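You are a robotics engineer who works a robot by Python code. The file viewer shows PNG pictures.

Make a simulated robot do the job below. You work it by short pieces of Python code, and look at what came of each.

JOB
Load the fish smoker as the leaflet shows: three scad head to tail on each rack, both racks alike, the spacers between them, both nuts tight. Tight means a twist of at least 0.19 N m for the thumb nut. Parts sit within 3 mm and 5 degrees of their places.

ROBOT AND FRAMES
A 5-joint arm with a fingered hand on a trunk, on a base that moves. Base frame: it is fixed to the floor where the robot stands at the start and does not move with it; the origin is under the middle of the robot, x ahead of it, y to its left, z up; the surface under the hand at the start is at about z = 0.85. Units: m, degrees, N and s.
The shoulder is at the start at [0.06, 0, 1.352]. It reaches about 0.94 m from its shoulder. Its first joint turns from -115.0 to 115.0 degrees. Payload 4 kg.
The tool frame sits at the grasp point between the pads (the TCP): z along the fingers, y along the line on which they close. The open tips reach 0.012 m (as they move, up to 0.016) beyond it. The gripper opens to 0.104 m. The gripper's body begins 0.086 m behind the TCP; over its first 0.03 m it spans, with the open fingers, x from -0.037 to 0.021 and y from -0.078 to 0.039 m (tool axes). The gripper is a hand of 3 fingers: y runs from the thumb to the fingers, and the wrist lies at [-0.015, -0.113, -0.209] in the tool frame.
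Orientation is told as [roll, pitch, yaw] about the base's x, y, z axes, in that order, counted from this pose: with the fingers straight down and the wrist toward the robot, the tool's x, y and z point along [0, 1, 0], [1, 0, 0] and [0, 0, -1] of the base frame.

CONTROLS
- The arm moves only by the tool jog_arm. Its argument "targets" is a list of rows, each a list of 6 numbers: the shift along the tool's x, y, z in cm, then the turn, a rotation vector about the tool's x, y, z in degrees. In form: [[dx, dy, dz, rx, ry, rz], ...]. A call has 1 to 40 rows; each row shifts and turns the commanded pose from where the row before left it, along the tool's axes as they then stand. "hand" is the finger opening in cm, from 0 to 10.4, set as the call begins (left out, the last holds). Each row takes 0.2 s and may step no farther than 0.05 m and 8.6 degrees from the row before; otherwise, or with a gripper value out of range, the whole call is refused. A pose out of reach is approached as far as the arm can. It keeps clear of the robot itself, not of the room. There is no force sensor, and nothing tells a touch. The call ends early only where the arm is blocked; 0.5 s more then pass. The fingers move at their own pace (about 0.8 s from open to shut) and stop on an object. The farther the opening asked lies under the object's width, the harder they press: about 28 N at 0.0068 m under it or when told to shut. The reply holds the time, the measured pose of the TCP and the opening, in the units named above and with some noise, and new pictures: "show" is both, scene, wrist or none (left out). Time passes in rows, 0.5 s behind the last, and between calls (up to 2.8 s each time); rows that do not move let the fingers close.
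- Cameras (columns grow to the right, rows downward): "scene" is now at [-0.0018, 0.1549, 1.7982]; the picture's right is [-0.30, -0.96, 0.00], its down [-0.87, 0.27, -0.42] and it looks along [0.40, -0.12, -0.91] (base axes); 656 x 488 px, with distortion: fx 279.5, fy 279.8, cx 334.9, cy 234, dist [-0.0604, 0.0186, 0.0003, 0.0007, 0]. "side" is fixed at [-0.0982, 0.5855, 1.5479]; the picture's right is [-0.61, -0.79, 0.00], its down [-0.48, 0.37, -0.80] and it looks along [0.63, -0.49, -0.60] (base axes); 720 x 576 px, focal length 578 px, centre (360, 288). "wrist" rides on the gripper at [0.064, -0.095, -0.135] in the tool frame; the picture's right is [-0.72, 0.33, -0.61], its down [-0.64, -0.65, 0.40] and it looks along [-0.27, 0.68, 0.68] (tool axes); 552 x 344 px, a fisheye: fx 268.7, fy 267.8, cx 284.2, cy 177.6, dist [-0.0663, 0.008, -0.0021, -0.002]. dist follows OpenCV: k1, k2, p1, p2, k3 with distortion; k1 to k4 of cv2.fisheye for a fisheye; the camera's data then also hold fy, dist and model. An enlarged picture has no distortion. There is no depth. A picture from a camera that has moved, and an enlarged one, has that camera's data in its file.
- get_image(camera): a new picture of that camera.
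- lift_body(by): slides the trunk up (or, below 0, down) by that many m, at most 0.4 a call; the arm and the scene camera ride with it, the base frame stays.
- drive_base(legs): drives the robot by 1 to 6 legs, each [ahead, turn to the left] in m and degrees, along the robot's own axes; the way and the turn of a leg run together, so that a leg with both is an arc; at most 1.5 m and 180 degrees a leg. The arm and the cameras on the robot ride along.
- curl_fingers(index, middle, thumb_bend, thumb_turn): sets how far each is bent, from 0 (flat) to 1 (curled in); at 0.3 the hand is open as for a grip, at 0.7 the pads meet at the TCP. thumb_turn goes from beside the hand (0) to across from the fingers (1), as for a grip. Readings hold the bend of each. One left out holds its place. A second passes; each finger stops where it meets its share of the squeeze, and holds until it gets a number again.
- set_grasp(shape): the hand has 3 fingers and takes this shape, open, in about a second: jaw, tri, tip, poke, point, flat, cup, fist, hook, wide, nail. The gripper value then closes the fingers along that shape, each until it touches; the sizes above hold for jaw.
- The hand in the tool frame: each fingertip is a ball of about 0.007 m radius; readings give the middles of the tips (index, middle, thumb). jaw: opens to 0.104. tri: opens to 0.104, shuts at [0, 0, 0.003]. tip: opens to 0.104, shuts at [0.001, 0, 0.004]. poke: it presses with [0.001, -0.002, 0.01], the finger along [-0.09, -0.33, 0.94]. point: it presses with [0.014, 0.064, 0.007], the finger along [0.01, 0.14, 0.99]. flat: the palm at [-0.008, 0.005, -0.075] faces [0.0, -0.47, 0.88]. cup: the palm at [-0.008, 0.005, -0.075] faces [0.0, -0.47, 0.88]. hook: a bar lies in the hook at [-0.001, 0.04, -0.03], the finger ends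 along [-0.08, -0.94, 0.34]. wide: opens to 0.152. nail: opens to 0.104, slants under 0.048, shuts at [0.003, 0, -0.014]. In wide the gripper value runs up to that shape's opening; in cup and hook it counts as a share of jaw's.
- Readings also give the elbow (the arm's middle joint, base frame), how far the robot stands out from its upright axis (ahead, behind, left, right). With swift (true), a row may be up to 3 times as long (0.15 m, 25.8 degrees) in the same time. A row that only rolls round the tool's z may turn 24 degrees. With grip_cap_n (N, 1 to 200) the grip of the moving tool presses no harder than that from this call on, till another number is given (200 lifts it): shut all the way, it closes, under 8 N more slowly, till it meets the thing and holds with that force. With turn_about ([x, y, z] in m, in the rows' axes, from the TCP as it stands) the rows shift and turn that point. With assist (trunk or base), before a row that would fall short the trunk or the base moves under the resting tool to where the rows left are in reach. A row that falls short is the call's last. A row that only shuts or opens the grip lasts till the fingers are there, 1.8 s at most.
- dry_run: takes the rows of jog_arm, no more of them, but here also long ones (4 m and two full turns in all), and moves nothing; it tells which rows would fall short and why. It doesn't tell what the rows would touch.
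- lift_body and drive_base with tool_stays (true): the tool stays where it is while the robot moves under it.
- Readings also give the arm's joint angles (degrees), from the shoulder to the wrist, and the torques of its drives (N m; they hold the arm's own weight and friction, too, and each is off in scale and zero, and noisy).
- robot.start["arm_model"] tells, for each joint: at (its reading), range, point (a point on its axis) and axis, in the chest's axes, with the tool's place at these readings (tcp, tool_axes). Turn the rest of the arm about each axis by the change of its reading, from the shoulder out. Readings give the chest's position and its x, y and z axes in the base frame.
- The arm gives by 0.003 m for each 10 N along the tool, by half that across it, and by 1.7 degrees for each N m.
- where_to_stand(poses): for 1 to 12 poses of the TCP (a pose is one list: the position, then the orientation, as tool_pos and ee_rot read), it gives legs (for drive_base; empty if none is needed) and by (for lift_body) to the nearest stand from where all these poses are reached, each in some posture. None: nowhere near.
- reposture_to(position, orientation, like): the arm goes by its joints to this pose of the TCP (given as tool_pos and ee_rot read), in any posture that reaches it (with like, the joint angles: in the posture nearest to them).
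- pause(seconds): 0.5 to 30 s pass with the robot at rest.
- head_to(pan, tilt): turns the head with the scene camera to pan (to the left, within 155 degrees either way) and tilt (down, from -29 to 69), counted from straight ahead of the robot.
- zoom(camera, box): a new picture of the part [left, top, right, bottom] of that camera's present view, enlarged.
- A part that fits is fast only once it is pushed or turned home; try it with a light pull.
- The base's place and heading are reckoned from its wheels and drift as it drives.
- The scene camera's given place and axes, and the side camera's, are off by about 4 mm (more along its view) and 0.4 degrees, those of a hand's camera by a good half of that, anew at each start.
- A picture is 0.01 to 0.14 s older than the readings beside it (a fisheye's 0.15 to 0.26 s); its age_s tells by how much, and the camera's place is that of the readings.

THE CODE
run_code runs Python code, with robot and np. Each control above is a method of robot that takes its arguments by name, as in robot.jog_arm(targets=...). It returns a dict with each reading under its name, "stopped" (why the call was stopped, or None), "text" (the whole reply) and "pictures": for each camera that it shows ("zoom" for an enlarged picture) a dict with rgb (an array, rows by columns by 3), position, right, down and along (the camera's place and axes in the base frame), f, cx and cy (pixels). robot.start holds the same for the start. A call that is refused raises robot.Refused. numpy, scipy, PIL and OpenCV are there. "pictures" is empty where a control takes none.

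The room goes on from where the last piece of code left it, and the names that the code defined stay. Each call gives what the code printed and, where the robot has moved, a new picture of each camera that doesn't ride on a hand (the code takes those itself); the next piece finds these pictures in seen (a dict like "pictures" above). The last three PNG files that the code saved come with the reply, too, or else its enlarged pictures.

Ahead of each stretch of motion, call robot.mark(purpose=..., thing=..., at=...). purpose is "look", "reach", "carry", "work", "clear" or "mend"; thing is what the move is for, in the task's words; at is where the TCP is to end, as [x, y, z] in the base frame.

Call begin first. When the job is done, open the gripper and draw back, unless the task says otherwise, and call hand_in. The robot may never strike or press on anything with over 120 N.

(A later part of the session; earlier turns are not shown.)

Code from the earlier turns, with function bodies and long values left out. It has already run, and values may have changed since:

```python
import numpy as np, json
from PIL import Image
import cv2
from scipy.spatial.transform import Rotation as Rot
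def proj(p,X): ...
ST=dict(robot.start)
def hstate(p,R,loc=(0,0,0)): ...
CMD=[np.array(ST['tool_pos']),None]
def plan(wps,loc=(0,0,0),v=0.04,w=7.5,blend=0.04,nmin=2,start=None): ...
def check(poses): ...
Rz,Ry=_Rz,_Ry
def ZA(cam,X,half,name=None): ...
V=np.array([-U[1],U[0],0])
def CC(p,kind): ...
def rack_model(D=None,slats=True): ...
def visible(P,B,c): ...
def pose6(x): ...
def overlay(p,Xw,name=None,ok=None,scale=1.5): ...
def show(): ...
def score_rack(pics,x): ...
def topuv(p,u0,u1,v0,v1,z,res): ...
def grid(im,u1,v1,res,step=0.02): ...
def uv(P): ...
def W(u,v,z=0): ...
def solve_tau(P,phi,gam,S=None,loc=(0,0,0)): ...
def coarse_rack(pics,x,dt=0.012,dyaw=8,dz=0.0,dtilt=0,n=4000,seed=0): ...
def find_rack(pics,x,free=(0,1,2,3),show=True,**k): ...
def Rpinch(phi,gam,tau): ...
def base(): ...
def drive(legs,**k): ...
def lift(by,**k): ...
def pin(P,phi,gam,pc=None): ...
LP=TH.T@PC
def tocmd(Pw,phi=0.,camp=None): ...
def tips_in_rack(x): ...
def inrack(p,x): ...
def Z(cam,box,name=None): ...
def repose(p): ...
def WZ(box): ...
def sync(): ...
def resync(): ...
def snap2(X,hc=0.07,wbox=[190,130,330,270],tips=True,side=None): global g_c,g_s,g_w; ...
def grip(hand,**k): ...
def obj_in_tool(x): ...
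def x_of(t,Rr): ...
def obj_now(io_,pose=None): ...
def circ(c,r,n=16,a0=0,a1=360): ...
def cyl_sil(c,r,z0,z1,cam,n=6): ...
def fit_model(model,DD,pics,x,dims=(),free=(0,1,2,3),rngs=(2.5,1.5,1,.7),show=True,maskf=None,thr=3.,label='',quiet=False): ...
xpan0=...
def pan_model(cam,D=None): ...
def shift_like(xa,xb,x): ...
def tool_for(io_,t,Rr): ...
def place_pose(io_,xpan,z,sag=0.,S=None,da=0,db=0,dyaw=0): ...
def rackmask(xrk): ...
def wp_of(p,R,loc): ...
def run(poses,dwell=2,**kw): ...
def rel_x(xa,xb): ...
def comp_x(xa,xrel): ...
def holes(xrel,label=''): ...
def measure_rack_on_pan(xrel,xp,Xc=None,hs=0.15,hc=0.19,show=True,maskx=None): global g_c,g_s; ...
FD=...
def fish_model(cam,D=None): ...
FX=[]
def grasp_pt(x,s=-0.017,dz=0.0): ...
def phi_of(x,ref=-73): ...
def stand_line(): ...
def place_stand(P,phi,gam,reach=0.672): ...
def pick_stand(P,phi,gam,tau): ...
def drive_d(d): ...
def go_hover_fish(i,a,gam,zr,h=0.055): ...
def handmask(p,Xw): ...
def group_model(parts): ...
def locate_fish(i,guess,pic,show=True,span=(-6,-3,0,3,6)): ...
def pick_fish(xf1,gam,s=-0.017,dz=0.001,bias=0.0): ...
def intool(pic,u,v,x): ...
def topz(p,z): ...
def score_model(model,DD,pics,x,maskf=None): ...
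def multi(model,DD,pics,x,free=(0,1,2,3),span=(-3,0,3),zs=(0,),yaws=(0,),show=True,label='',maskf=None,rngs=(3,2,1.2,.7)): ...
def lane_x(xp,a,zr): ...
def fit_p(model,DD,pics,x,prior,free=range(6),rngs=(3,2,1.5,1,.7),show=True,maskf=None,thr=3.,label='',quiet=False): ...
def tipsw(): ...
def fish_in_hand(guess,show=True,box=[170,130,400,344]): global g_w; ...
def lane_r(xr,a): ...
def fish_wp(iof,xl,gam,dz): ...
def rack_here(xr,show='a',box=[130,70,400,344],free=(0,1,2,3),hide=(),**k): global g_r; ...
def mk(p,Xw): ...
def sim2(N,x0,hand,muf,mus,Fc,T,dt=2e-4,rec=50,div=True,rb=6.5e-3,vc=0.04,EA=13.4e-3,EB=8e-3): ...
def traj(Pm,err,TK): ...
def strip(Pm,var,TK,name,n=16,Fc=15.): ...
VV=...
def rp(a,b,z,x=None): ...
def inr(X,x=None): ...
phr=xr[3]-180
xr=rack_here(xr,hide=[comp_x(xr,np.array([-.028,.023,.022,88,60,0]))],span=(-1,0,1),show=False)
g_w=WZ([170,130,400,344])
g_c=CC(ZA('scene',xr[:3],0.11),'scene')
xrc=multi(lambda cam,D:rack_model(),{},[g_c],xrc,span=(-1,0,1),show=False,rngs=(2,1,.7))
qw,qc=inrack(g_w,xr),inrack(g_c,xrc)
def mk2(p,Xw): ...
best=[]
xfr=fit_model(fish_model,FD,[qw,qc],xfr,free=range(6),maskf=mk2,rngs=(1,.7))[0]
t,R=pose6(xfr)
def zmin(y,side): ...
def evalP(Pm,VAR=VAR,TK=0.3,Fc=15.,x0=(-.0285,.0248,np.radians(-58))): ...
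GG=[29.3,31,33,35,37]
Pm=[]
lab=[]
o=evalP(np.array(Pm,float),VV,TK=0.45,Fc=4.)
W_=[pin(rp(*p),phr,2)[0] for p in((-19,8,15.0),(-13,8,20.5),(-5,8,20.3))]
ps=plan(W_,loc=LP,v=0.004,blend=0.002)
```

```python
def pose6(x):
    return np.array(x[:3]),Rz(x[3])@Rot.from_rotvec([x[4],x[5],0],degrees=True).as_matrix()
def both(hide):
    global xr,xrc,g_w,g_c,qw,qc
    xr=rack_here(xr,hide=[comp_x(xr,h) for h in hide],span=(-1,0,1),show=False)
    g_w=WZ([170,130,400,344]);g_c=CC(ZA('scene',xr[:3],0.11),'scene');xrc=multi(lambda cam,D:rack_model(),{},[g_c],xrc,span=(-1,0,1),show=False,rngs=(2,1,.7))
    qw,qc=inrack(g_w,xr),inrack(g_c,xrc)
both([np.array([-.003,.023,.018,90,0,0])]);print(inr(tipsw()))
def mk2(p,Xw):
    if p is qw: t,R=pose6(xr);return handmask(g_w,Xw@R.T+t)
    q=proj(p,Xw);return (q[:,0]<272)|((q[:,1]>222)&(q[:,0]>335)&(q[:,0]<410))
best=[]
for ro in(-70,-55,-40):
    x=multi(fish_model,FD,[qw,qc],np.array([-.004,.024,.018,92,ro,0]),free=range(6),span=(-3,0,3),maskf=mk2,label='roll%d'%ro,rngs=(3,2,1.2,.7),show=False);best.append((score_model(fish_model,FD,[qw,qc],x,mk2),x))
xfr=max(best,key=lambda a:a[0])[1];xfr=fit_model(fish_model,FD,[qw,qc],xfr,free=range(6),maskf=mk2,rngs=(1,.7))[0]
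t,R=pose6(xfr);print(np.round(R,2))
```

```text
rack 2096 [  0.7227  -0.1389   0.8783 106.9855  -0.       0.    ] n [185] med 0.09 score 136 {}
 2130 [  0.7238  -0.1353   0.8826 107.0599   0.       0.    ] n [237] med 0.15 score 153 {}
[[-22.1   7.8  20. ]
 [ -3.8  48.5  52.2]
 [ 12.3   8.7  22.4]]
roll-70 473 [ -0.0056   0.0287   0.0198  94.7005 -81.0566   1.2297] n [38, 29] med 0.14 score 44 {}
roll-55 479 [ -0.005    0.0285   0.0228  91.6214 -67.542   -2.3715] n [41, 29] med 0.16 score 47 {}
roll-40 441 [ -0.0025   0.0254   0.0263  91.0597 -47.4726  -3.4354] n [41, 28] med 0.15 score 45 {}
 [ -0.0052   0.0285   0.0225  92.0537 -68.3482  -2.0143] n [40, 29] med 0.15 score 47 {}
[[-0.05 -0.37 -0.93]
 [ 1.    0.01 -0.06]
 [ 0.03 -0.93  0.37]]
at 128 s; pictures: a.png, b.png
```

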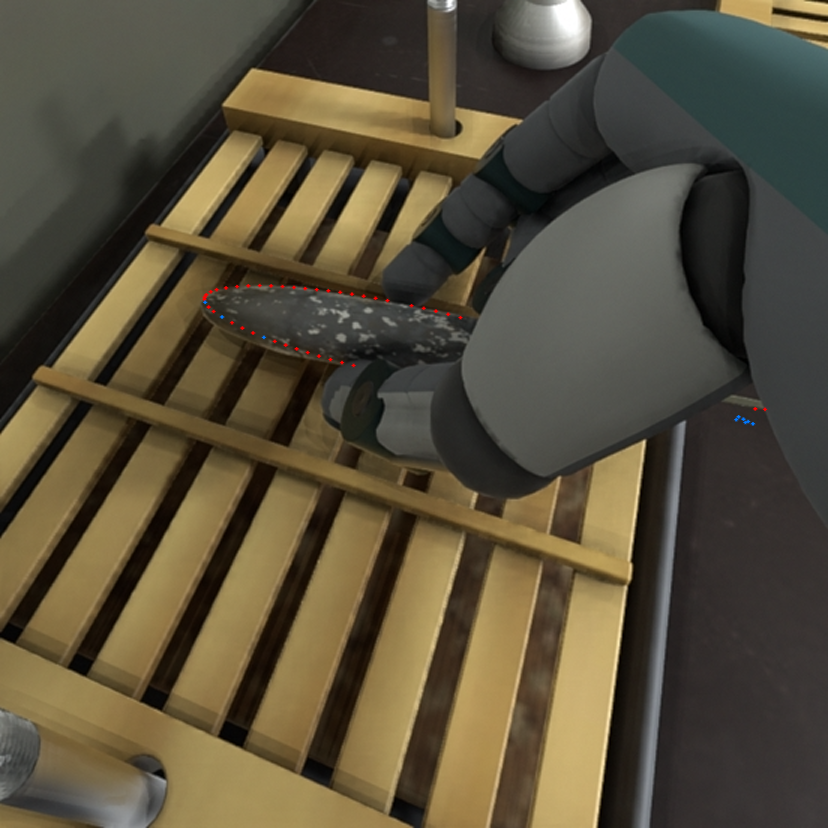

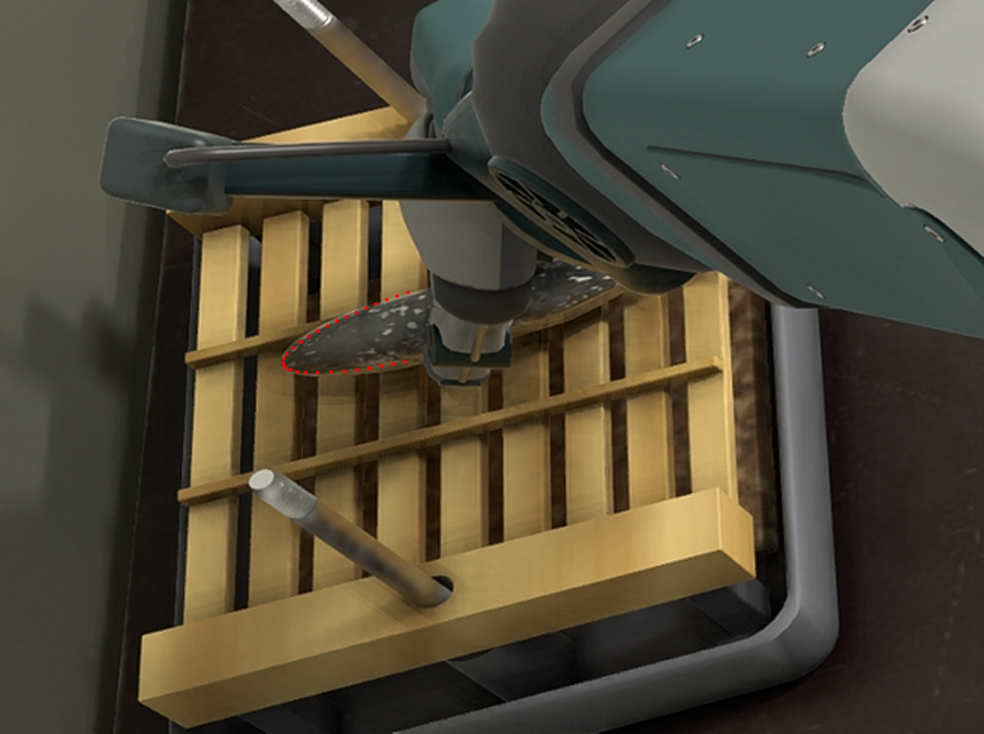

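```python
w=pin(rp(-0.5,12,20.5),phr,0)[0]
r=run(plan([w],loc=LP,v=0.004,nmin=3),hand=3.7,dwell=3);show()
both([np.array([0.002,.026,.014,90,0,0])]);print(inr(tipsw()))
def fish_on_rack(x0,span=(-3,0,3),free=(0,1,3),scene=True):
    def mk(p,Xw):
        t,R=pose6(xr);X=Xw@R.T+t
        if p is qw: return handmask(g_w,X)
        tt,RR=pose6(x0);s=((Xw-tt)@RR)[:,0];b=(tipsw()[2]-t)@R
        return (Xw[:,1]<b[1]-0.014)
    P_=[qw,qc] if scene else [qw]
    return multi(fish_model,FD,P_,x0,free=free,span=span,yaws=(-3,0,3),maskf=mk,label='fish on rack',rngs=(3,2,1.2,.7))
xfr=fish_on_rack(np.array([0.002,.026,.014,92,0,0]))
```

```text
t 129.9 stopped None pos [ 0.7099 -0.143   0.9028] err mm [0.8 0.6 1.5] deg [ 0.11 -0.   -0.02] q [-44.4  69.2  51.7   4.4  58. ] chest [-0.0531, 0.3077, 1.1081]
129.9 [0.7099, -0.143, 0.9028] [0.56, 0.93, 0.55, 1.0] [[0.6, 17.9, 17.8], [-9.1, 25.3, -39.0], [-0.7, -22.8, -13.4]] [  0.83 -23.89  -9.24  -1.04  -0.1 ]
rack 1970 [  0.7225  -0.1396   0.8784 107.0638  -0.       0.    ] n [182] med 0.13 score 124 {}
 2222 [  0.7243  -0.1355   0.8823 107.0422   0.       0.    ] n [235] med 0.11 score 164 {}
[[-24.8  11.2  20.8]
 [  3.4  52.7  50.2]
 [ 26.4  12.5  20.3]]
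fish on rack 544 [ 0.0008  0.0263  0.014  90.8774  0.      0.    ] n [51, 30] med 0.16 score 48 {}
at 130 s; pictures: scene, side, a.png, b.png
```

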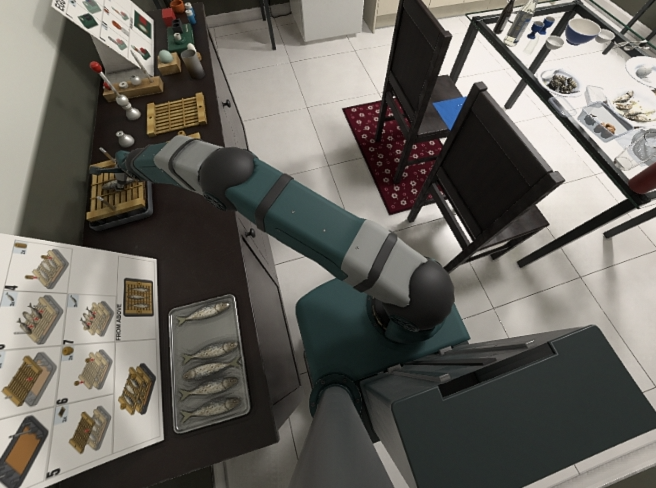

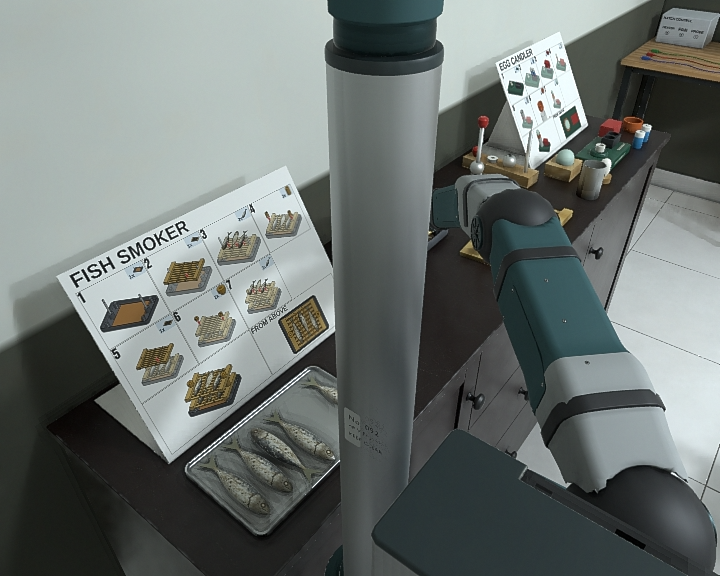

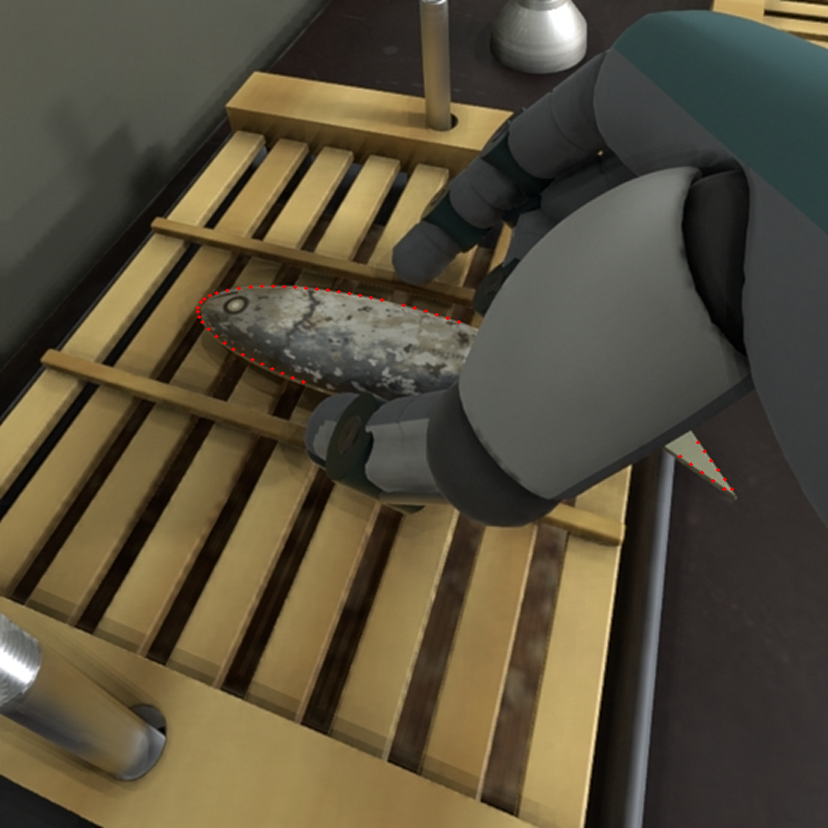

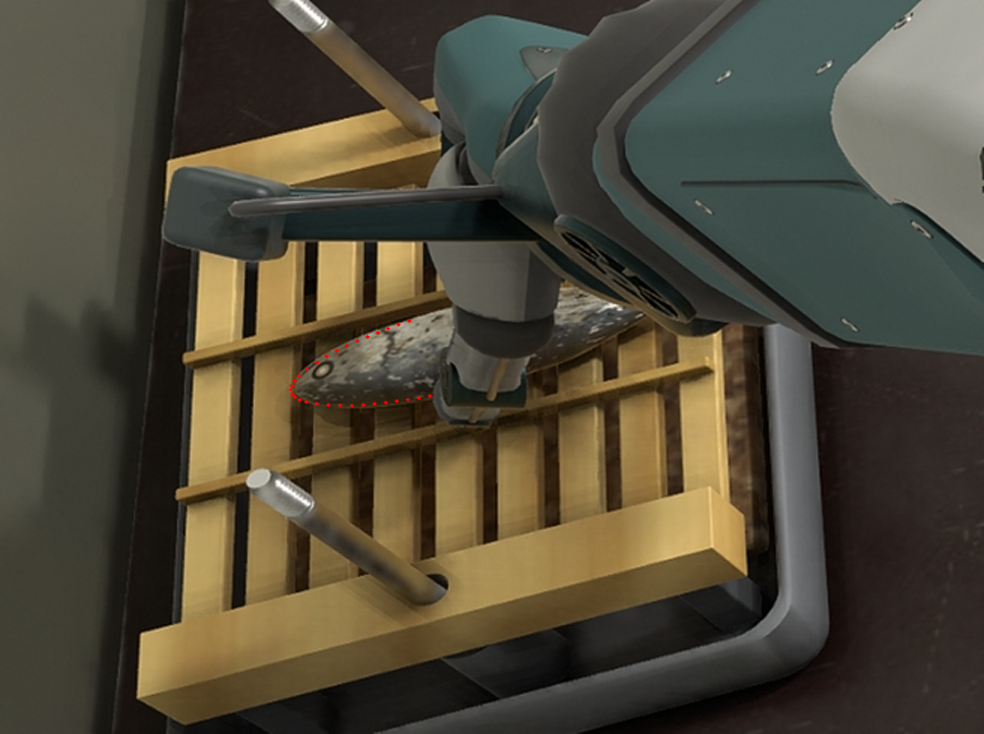

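```python
phr=xr[3]-180
w=pin(rp(0,16,18.3),phr,0)[0]
ps=plan([w],loc=LP,v=0.003,nmin=3);ps+=[ps[-1]]*2
w2=pin(rp(0,-9,18.3),phr,0)[0];ps+=plan([w2],loc=LP,v=0.006,start=ps[-1]);check(ps)
r=run(ps,hand=2.1,grip_cap_n=3);show();print(ST['width'])
both([np.array([0.0,.005,.014,90,0,0])]);print(inr(tipsw()))
xfr=fish_on_rack(np.array([0.0,.003,.014,90,0,0]),span=(-3,0,3,6))
```

```text
n 12 reach 0.655..0.669 roll [-58. -60.] az [-30. -29.]
t 132.8 stopped None pos [ 0.7292 -0.1363  0.9   ] err mm [0.4 1.4 0.9] deg [0.17 0.11 0.24] q [-45.4  72.8  45.7   5.5  59.6] chest [-0.0532, 0.3077, 1.1081]
132.8 [0.7292, -0.1363, 0.9] [0.62, 0.97, 0.58, 1.0] [[-0.8, 12.0, 13.4], [-9.2, 29.4, -44.6], [-0.1, -16.7, -10.9]] [  0.36 -24.02  -9.22  -0.95  -0.05]
0.0293
rack 1629 [  0.7233  -0.1395   0.8784 106.8795  -0.       0.    ] n [156] med 0.16 score 103 {}
 1952 [  0.7239  -0.1354   0.8826 107.0431   0.       0.    ] n [216] med 0.16 score 143 {}
[[-17.5  -7.8  17.7]
 [  3.3  38.8  51.3]
 [ 20.   -6.6  19.7]]
fish on rack 499 [ 0.0001  0.004   0.014  91.449   0.      0.    ] n [48, 31] med 0.22 score 44 {}
at 133 s; pictures: scene, side, a.png, b.png
```

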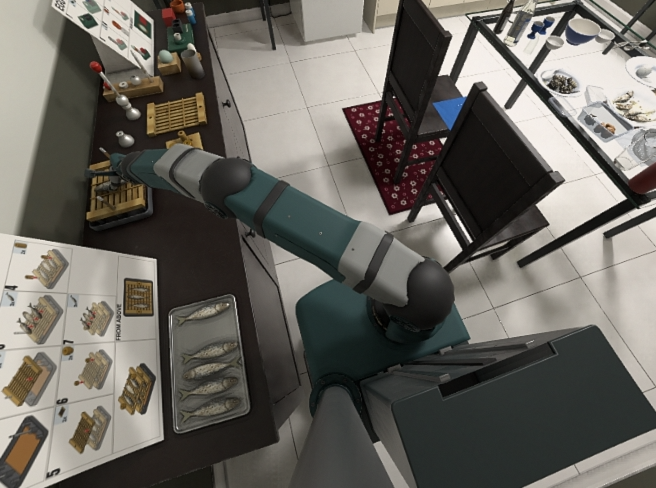

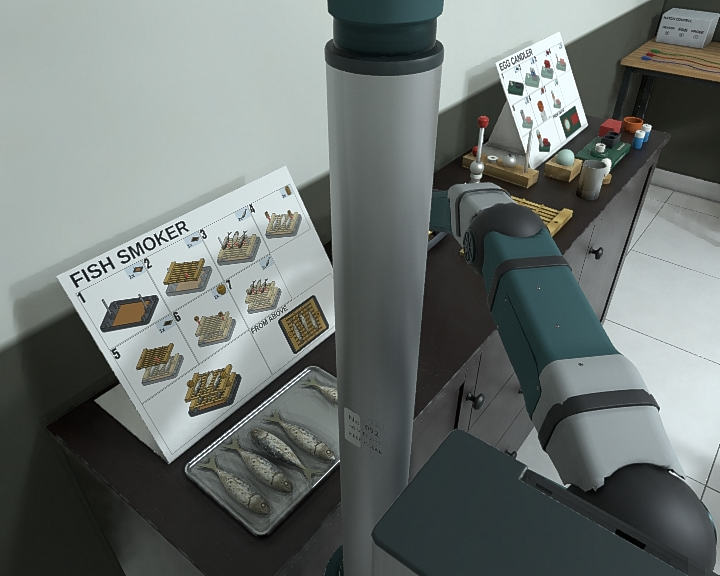

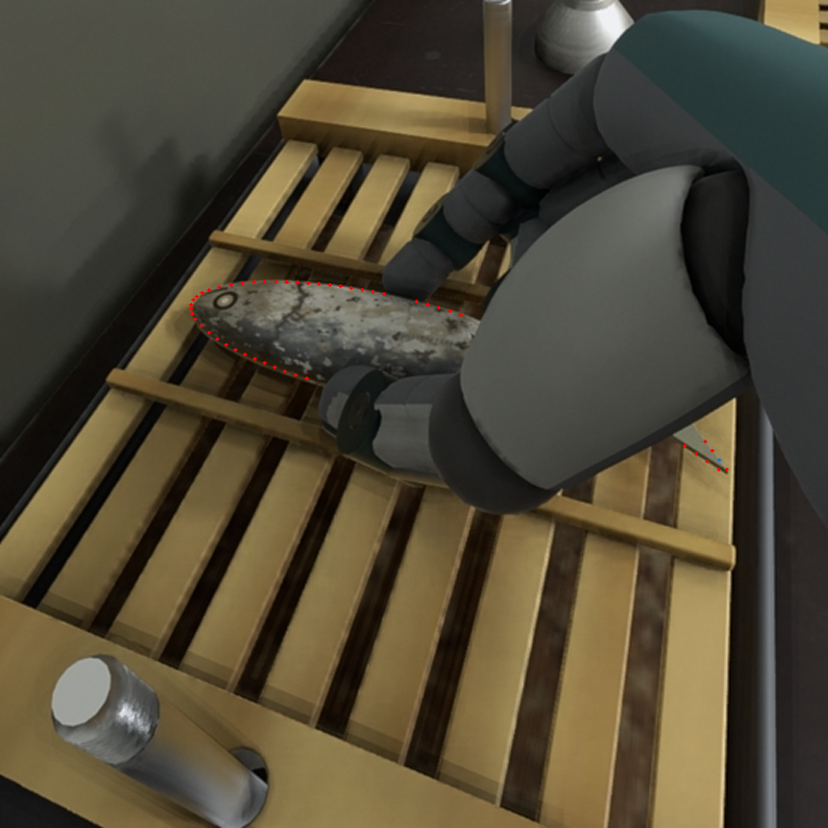

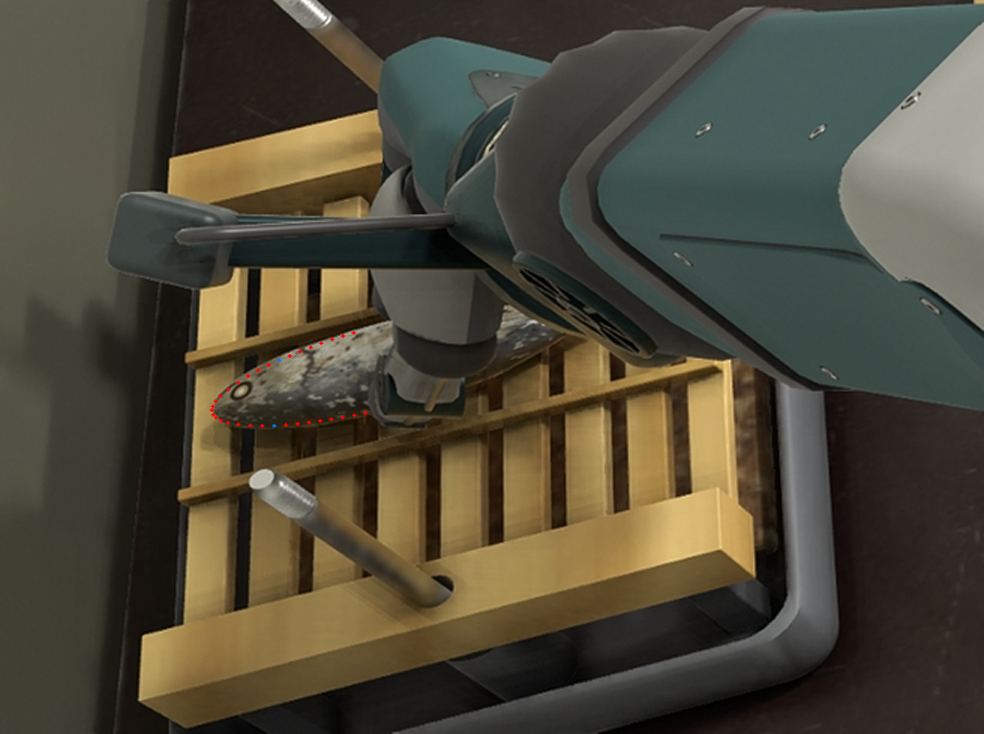

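```python
g=Z('side',[265,285,345,365]);im=g['rgb'];print(im.shape)
Image.fromarray(cv2.resize(im,None,fx=2,fy=2,interpolation=cv2.INTER_CUBIC)).save('a.png');leaf=g
```

```text
(576, 720, 3)
at 133 s; pictures: a.png
```

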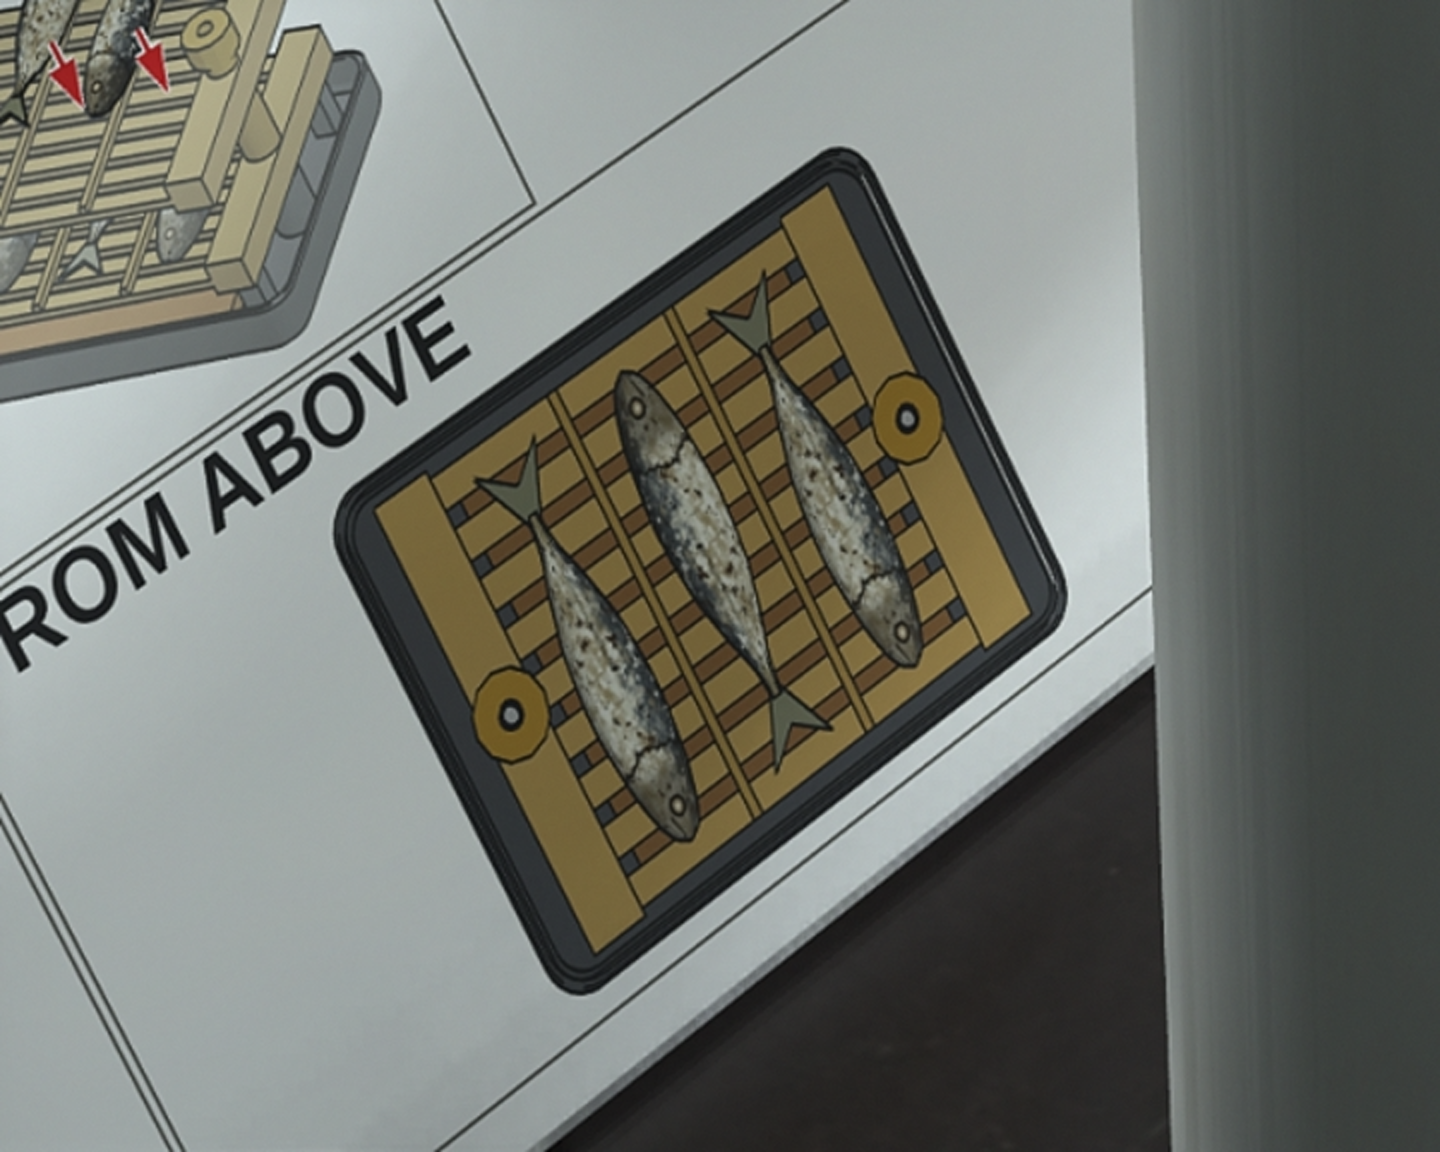

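```python
src=np.array([[374,511],[829,184],[1032,614],[596,954],[428,472],[780,219],[986,649],[645,916]],float)
dst=np.array([[98,-76],[-98,-76],[-98,76],[98,76],[76,-76],[-76,-76],[-76,76],[76,76]],float)
Hh,_=cv2.findHomography(src,dst);f=lambda p:cv2.perspectiveTransform(np.array(p,float)[None],Hh)[0]
print(np.round(f(src)-dst,1).tolist())
print('noses',f([[691,841],[624,371],[914,666]]).round(1).tolist())
print('tails',f([[475,481],[535,436],[777,772],[832,728],[709,311],[766,271]]).round(1).tolist())
A_=np.array([[-5,0,600],[0,5,450],[0,0,1.]]);im2=cv2.resize(im,None,fx=2,fy=2,interpolation=cv2.INTER_CUBIC)
o=cv2.warpPerspective(im2,A_@Hh,(1200,900),flags=cv2.INTER_CUBIC)
for a,yw in((50,-90),(0,90),(-50,-90)):
    P=fish_model(np.array([0,0,10.]))[0];P=P[np.abs(P[:,2])<1];Q=(P@Rz(yw).T)*1000+[a,0,0]
    for q in Q: cv2.circle(o,(int(600-5*q[0]),int(450+5*q[1])),1,(255,0,0),-1)
Image.fromarray(o).save('a.png')
```

```text
[[0.2, 0.0], [0.0, 0.0], [0.3, 0.1], [-0.4, -0.0], [-0.2, -0.0], [0.0, -0.0], [-0.4, -0.1], [0.5, 0.0]]
noses [[50.5, 66.1], [-1.1, -65.9], [-49.5, 65.7]]
tails [[62.7, -65.3], [37.1, -65.7], [12.3, 65.6], [-12.5, 65.3], [-38.0, -65.5], [-63.1, -65.2]]
at 133 s; pictures: a.png
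```

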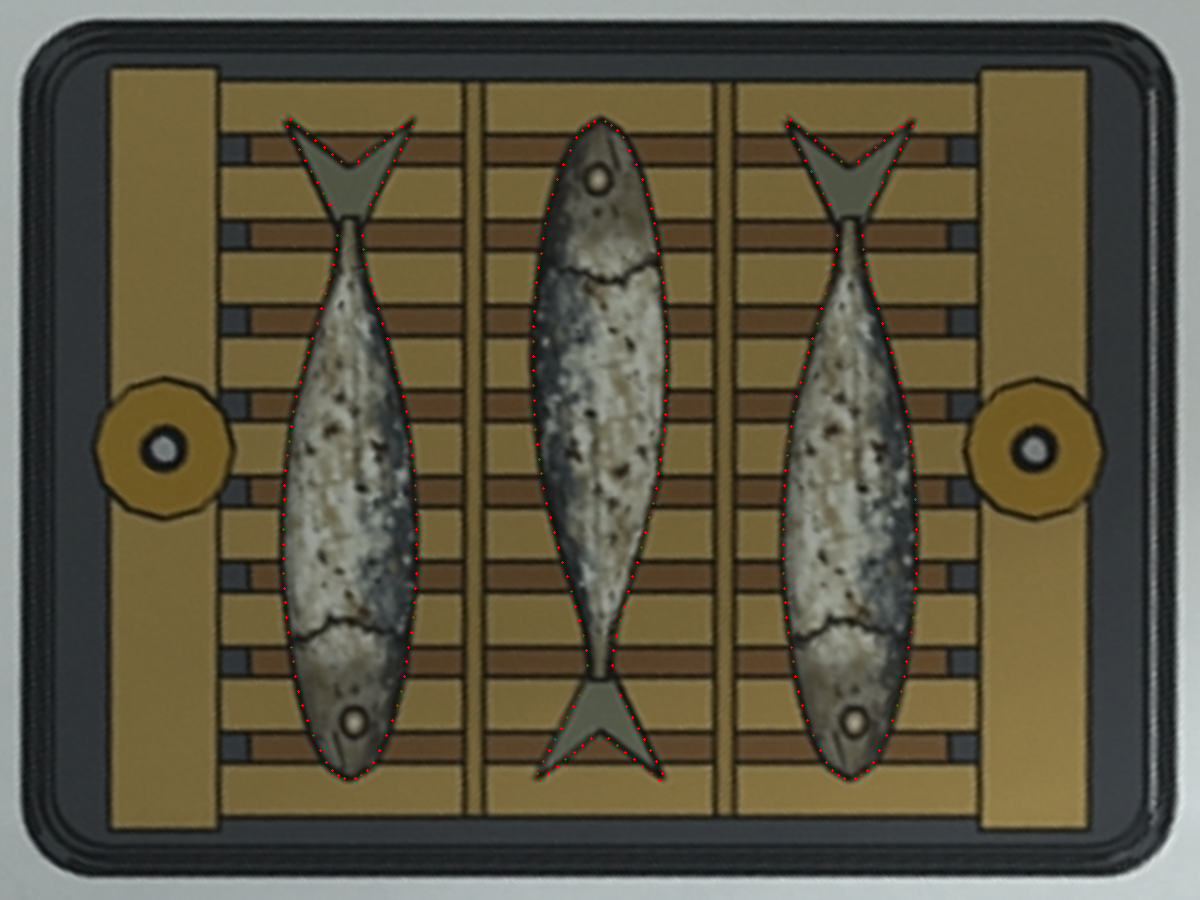

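```python
P=hstate(*CMD,LP)[0];t,R=pose6(xr);P=P+R@np.array([-0.0002,-0.0043,0])
r=run(plan([pin(P,phr-0.7,0)[0]],loc=LP,v=0.003,nmin=2));show()
both([np.array([0.0,.0,.014,90,0,0])]);print(inr(tipsw()))
xfr=fish_on_rack(np.array([0.0,.0,.014,90,0,0]),span=(-2,0,2))
```

```text
t 134.9 stopped None pos [ 0.7338 -0.1363  0.9005] err mm [1.  0.4 1.5] deg [0.05 0.17 0.04] q [-45.5  73.4  45.5   3.8  61.2] chest [-0.0532, 0.3077, 1.1081]
134.9 [0.7338, -0.1363, 0.9005] [0.62, 0.97, 0.58, 1.0] [[-0.8, 12.0, 13.4], [-9.2, 29.4, -44.6], [-0.1, -16.7, -10.9]] [  0.92 -24.67  -8.64  -1.03  -0.11]
rack 1557 [  0.7225  -0.1392   0.8782 106.8902  -0.       0.    ] n [144] med 0.13 score 97 {}
 2031 [  0.7242  -0.1356   0.8822 107.0016   0.       0.    ] n [221] med 0.13 score 144 {}
[[-18.2 -12.5  17.9]
 [  3.2  35.   50. ]
 [ 19.3 -11.7  19.9]]
fish on rack 533 [-0.0009 -0.0013  0.014  90.9676  0.      0.    ] n [47, 34] med 0.19 score 44 {}
at 135 s; pictures: scene, side, a.png, b.png
```

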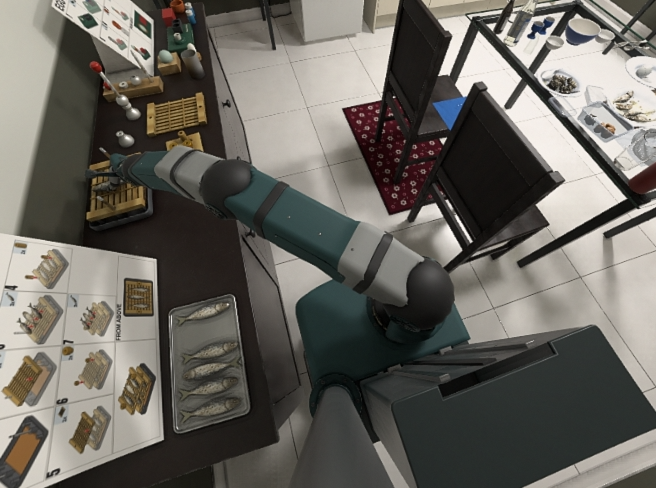

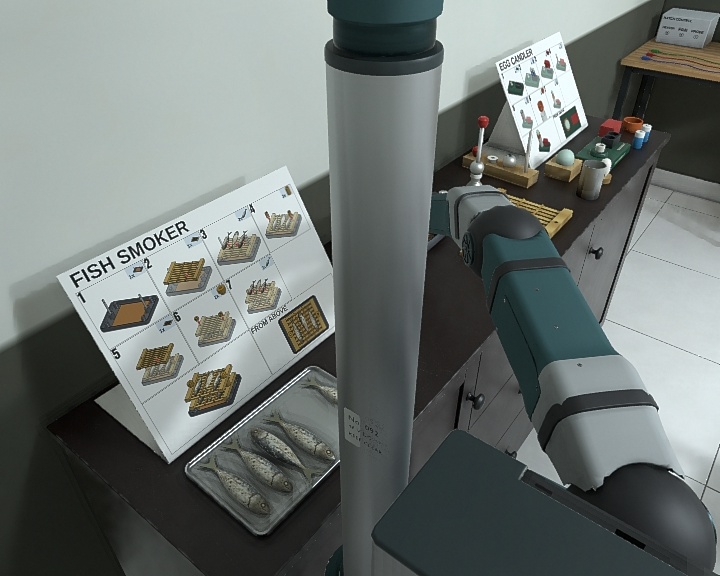

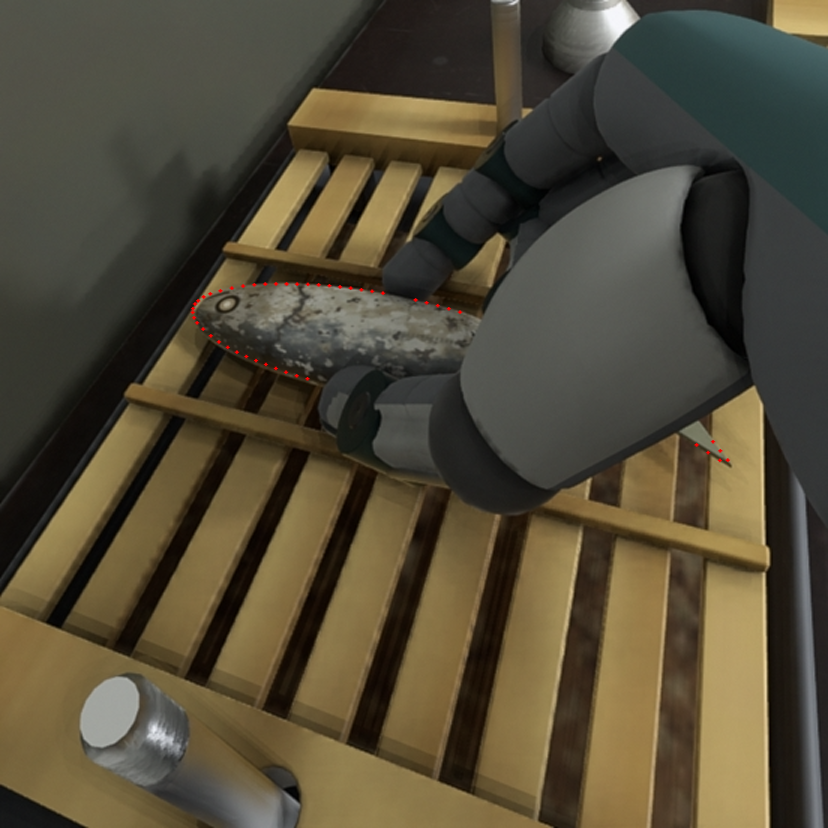

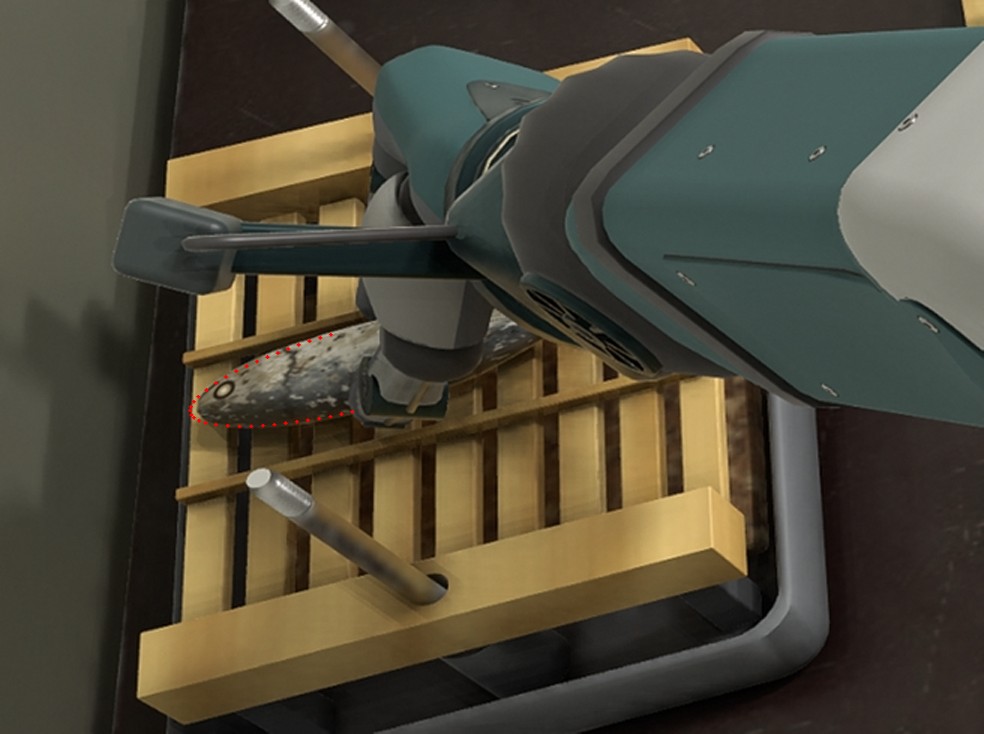

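```python
ONTRAY=[0,1,2,3,5];LANES={0:xfr.copy()}
def lane_x(xp,a,zr):
    t,R=pose6(xp);return np.r_[t+R@np.array([a/1000,0,zr+0.006+0.008]),xp[3]-90+(180 if a==0 else 0),0,0]
xpo=np.r_[xr[:2],0.8485,xr[3]]
xpo=np.r_[xpo,0,0]
wph,d2,Pg,xf=go_hover_fish(5,-50,-1.5,0.029,h=0.06)
P=hstate(*CMD,LP)[0]
w0=pin(P+[0,0,0.012],phr,0)[0];w1=pin(P+[0,0,0.095],phr,0)[0];w2=pin(rp(110,110,112),phr,0)[0]
ps=[tuple(CMD)]+plan([w0,w1,w2,wph],loc=LP,v=0.045,blend=0.04);check(ps)
print([inr(p[0]).round().tolist() for p in ps])
```

```text
tau 42.94222011138733 42.942220111387336 drive -0.27880605688287646 hover uv [ 0.4411 -0.1628]
n 12 reach 0.396..0.670 roll [-61. -56.] az [-29. -34.]
[[-0.0, -11.0, 21.0], [-1.0, -11.0, 37.0], [-1.0, -11.0, 70.0], [8.0, -2.0, 108.0], [34.0, 28.0, 116.0], [62.0, 59.0, 115.0], [89.0, 90.0, 114.0], [113.0, 122.0, 106.0], [131.0, 155.0, 88.0], [146.0, 187.0, 67.0], [157.0, 209.0, 54.0], [162.0, 219.0, 47.0]]
at 135 s; pictures: none, as the robot has not moved
```

```python
robot.mark(purpose='clear',thing='scad',at=list(map(float,ps[-1][0])))
r=run(ps,hand=3.6,dwell=0)
robot.mark(purpose='reach',thing='scad',at=list(map(float,Pg)))
drive_d(d2);resync();show()
xpo_old=xpo.copy()
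g_w=WZ([130,130,400,344])
x4g=shift_like(xpan0,xpo,FX[3]);ONTRAY=[0,1,2,3]
x4=locate_fish(3,x4g,g_w,span=(-8,-4,0,4,8));print(x4g)
x6g=comp_x(x4,rel_x(FX[3],FX[5]));x6=multi(fish_model,FD,[g_w],x6g,free=(0,1,3),span=(-3,0,3),yaws=(-2,0,2),maskf=handmask,show='b',label='fish6');print(x6g)
```

```text
t 138.4 stopped None pos [ 0.467  -0.0474  0.9258] err mm [1.5 0.3 0.9] deg [-0.15 -0.2   0.13] q [-40.5  32.7 123.1 -31.4  55.9] chest [-0.0533, 0.3077, 1.1081]
t 140.9 stopped None base u,v,heading [  0.0223   0.5861 -74.9   ] shoulder [0.0233 0.5281] tool [0.3952, 0.2198, 0.9256] err [2.2 0.8 0.9]
resync [1.7 0.4 1.1] [-0.02 -0.01  0.11]
140.9 [0.3952, 0.2198, 0.9256] [0.55, 0.93, 0.55, 1.0] [[0.3, 16.7, 17.2], [-9.3, 25.7, -39.5], [-0.4, -22.1, -12.7]] [  0.64 -16.16  -5.89  -1.08  -0.09]
tray group 548 [ 0.3827  0.3158  0.8616 14.4172  0.      0.    ] n [91] med 0.12 score 64 {}
[ 0.3783  0.3149  0.862  15.0076  0.      0.    ]
fish6 319 [ 0.4114  0.2302  0.862  14.793   0.      0.    ] n [75] med 0.21 score 39 {}
[ 0.4141  0.2265  0.862  13.6804  0.      0.    ]
at 141 s; pictures: scene, side, a.png, b.png
```

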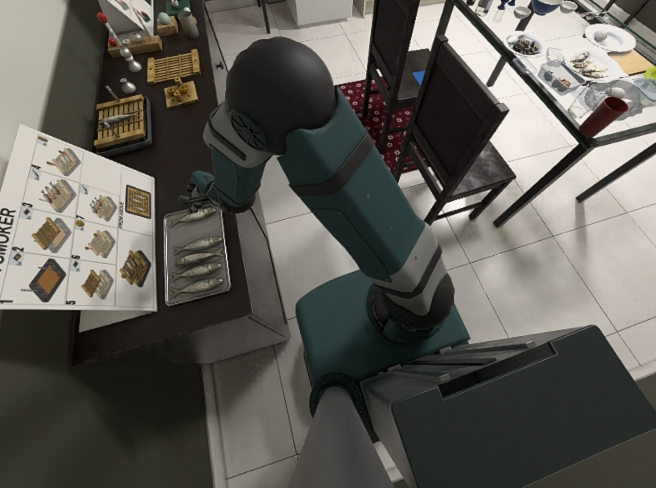

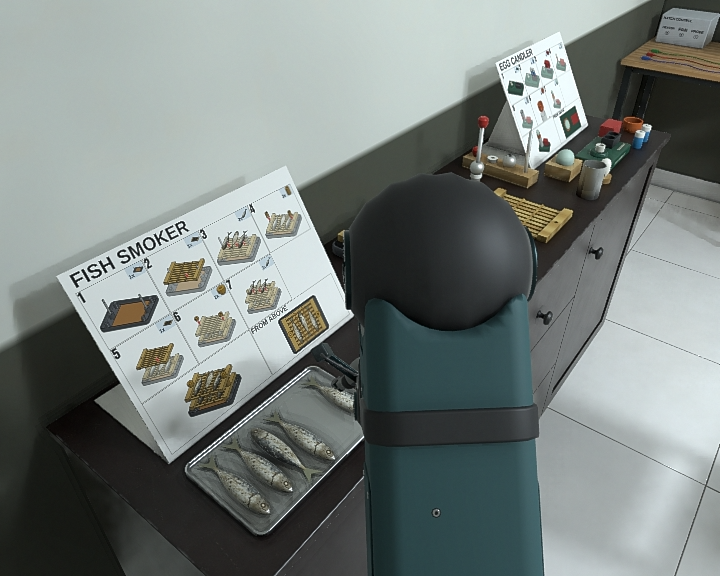

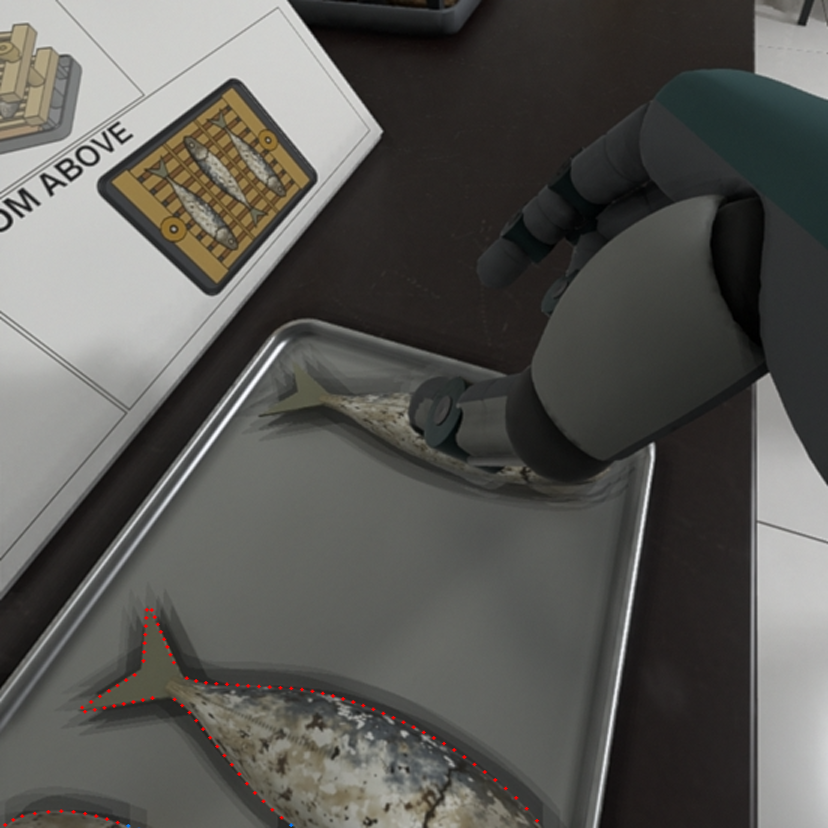

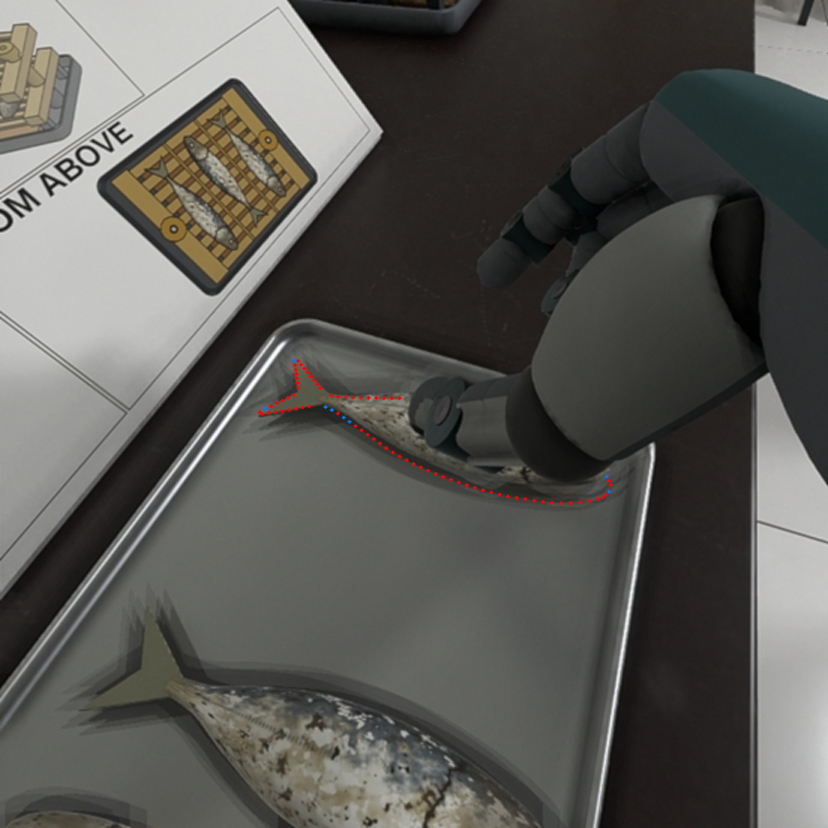

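```python
g_c=CC(ZA('scene',(x6[:3]+x4[:3])/2,0.11),'scene')
x4c=locate_fish(3,x4,g_c,span=(-6,-3,0,3,6),show=False)
x6c=multi(fish_model,FD,[g_c],comp_x(x4c,rel_x(x4,np.r_[x6[:2]-0.002*V[:2],x6[2],12.5,0,0])),free=(0,1,3),span=(-1.5,0,1.5),yaws=(-1,0,1),show='a',label='fish6 scene',rngs=(1.5,1,.7))
x6b=comp_x(x4,rel_x(x4c,x6c));print(x6b)
g_w=WZ([180,170,350,290]);t,R=pose6(x6b);overlay(g_w,fish_model(R.T@(g_w['position']-t))[0]@R.T+t,'b.png')
```

```text
tray group 1268 [ 0.3859  0.3167  0.8614 14.547   0.      0.    ] n [224] med 0.19 score 132 {}
fish6 scene 403 [ 0.4127  0.2299  0.8618 14.6911  0.      0.    ] n [92] med 0.24 score 47 {}
[ 0.4093  0.2289  0.862  14.5613  0.      0.    ]
at 141 s; pictures: a.png, b.png
```

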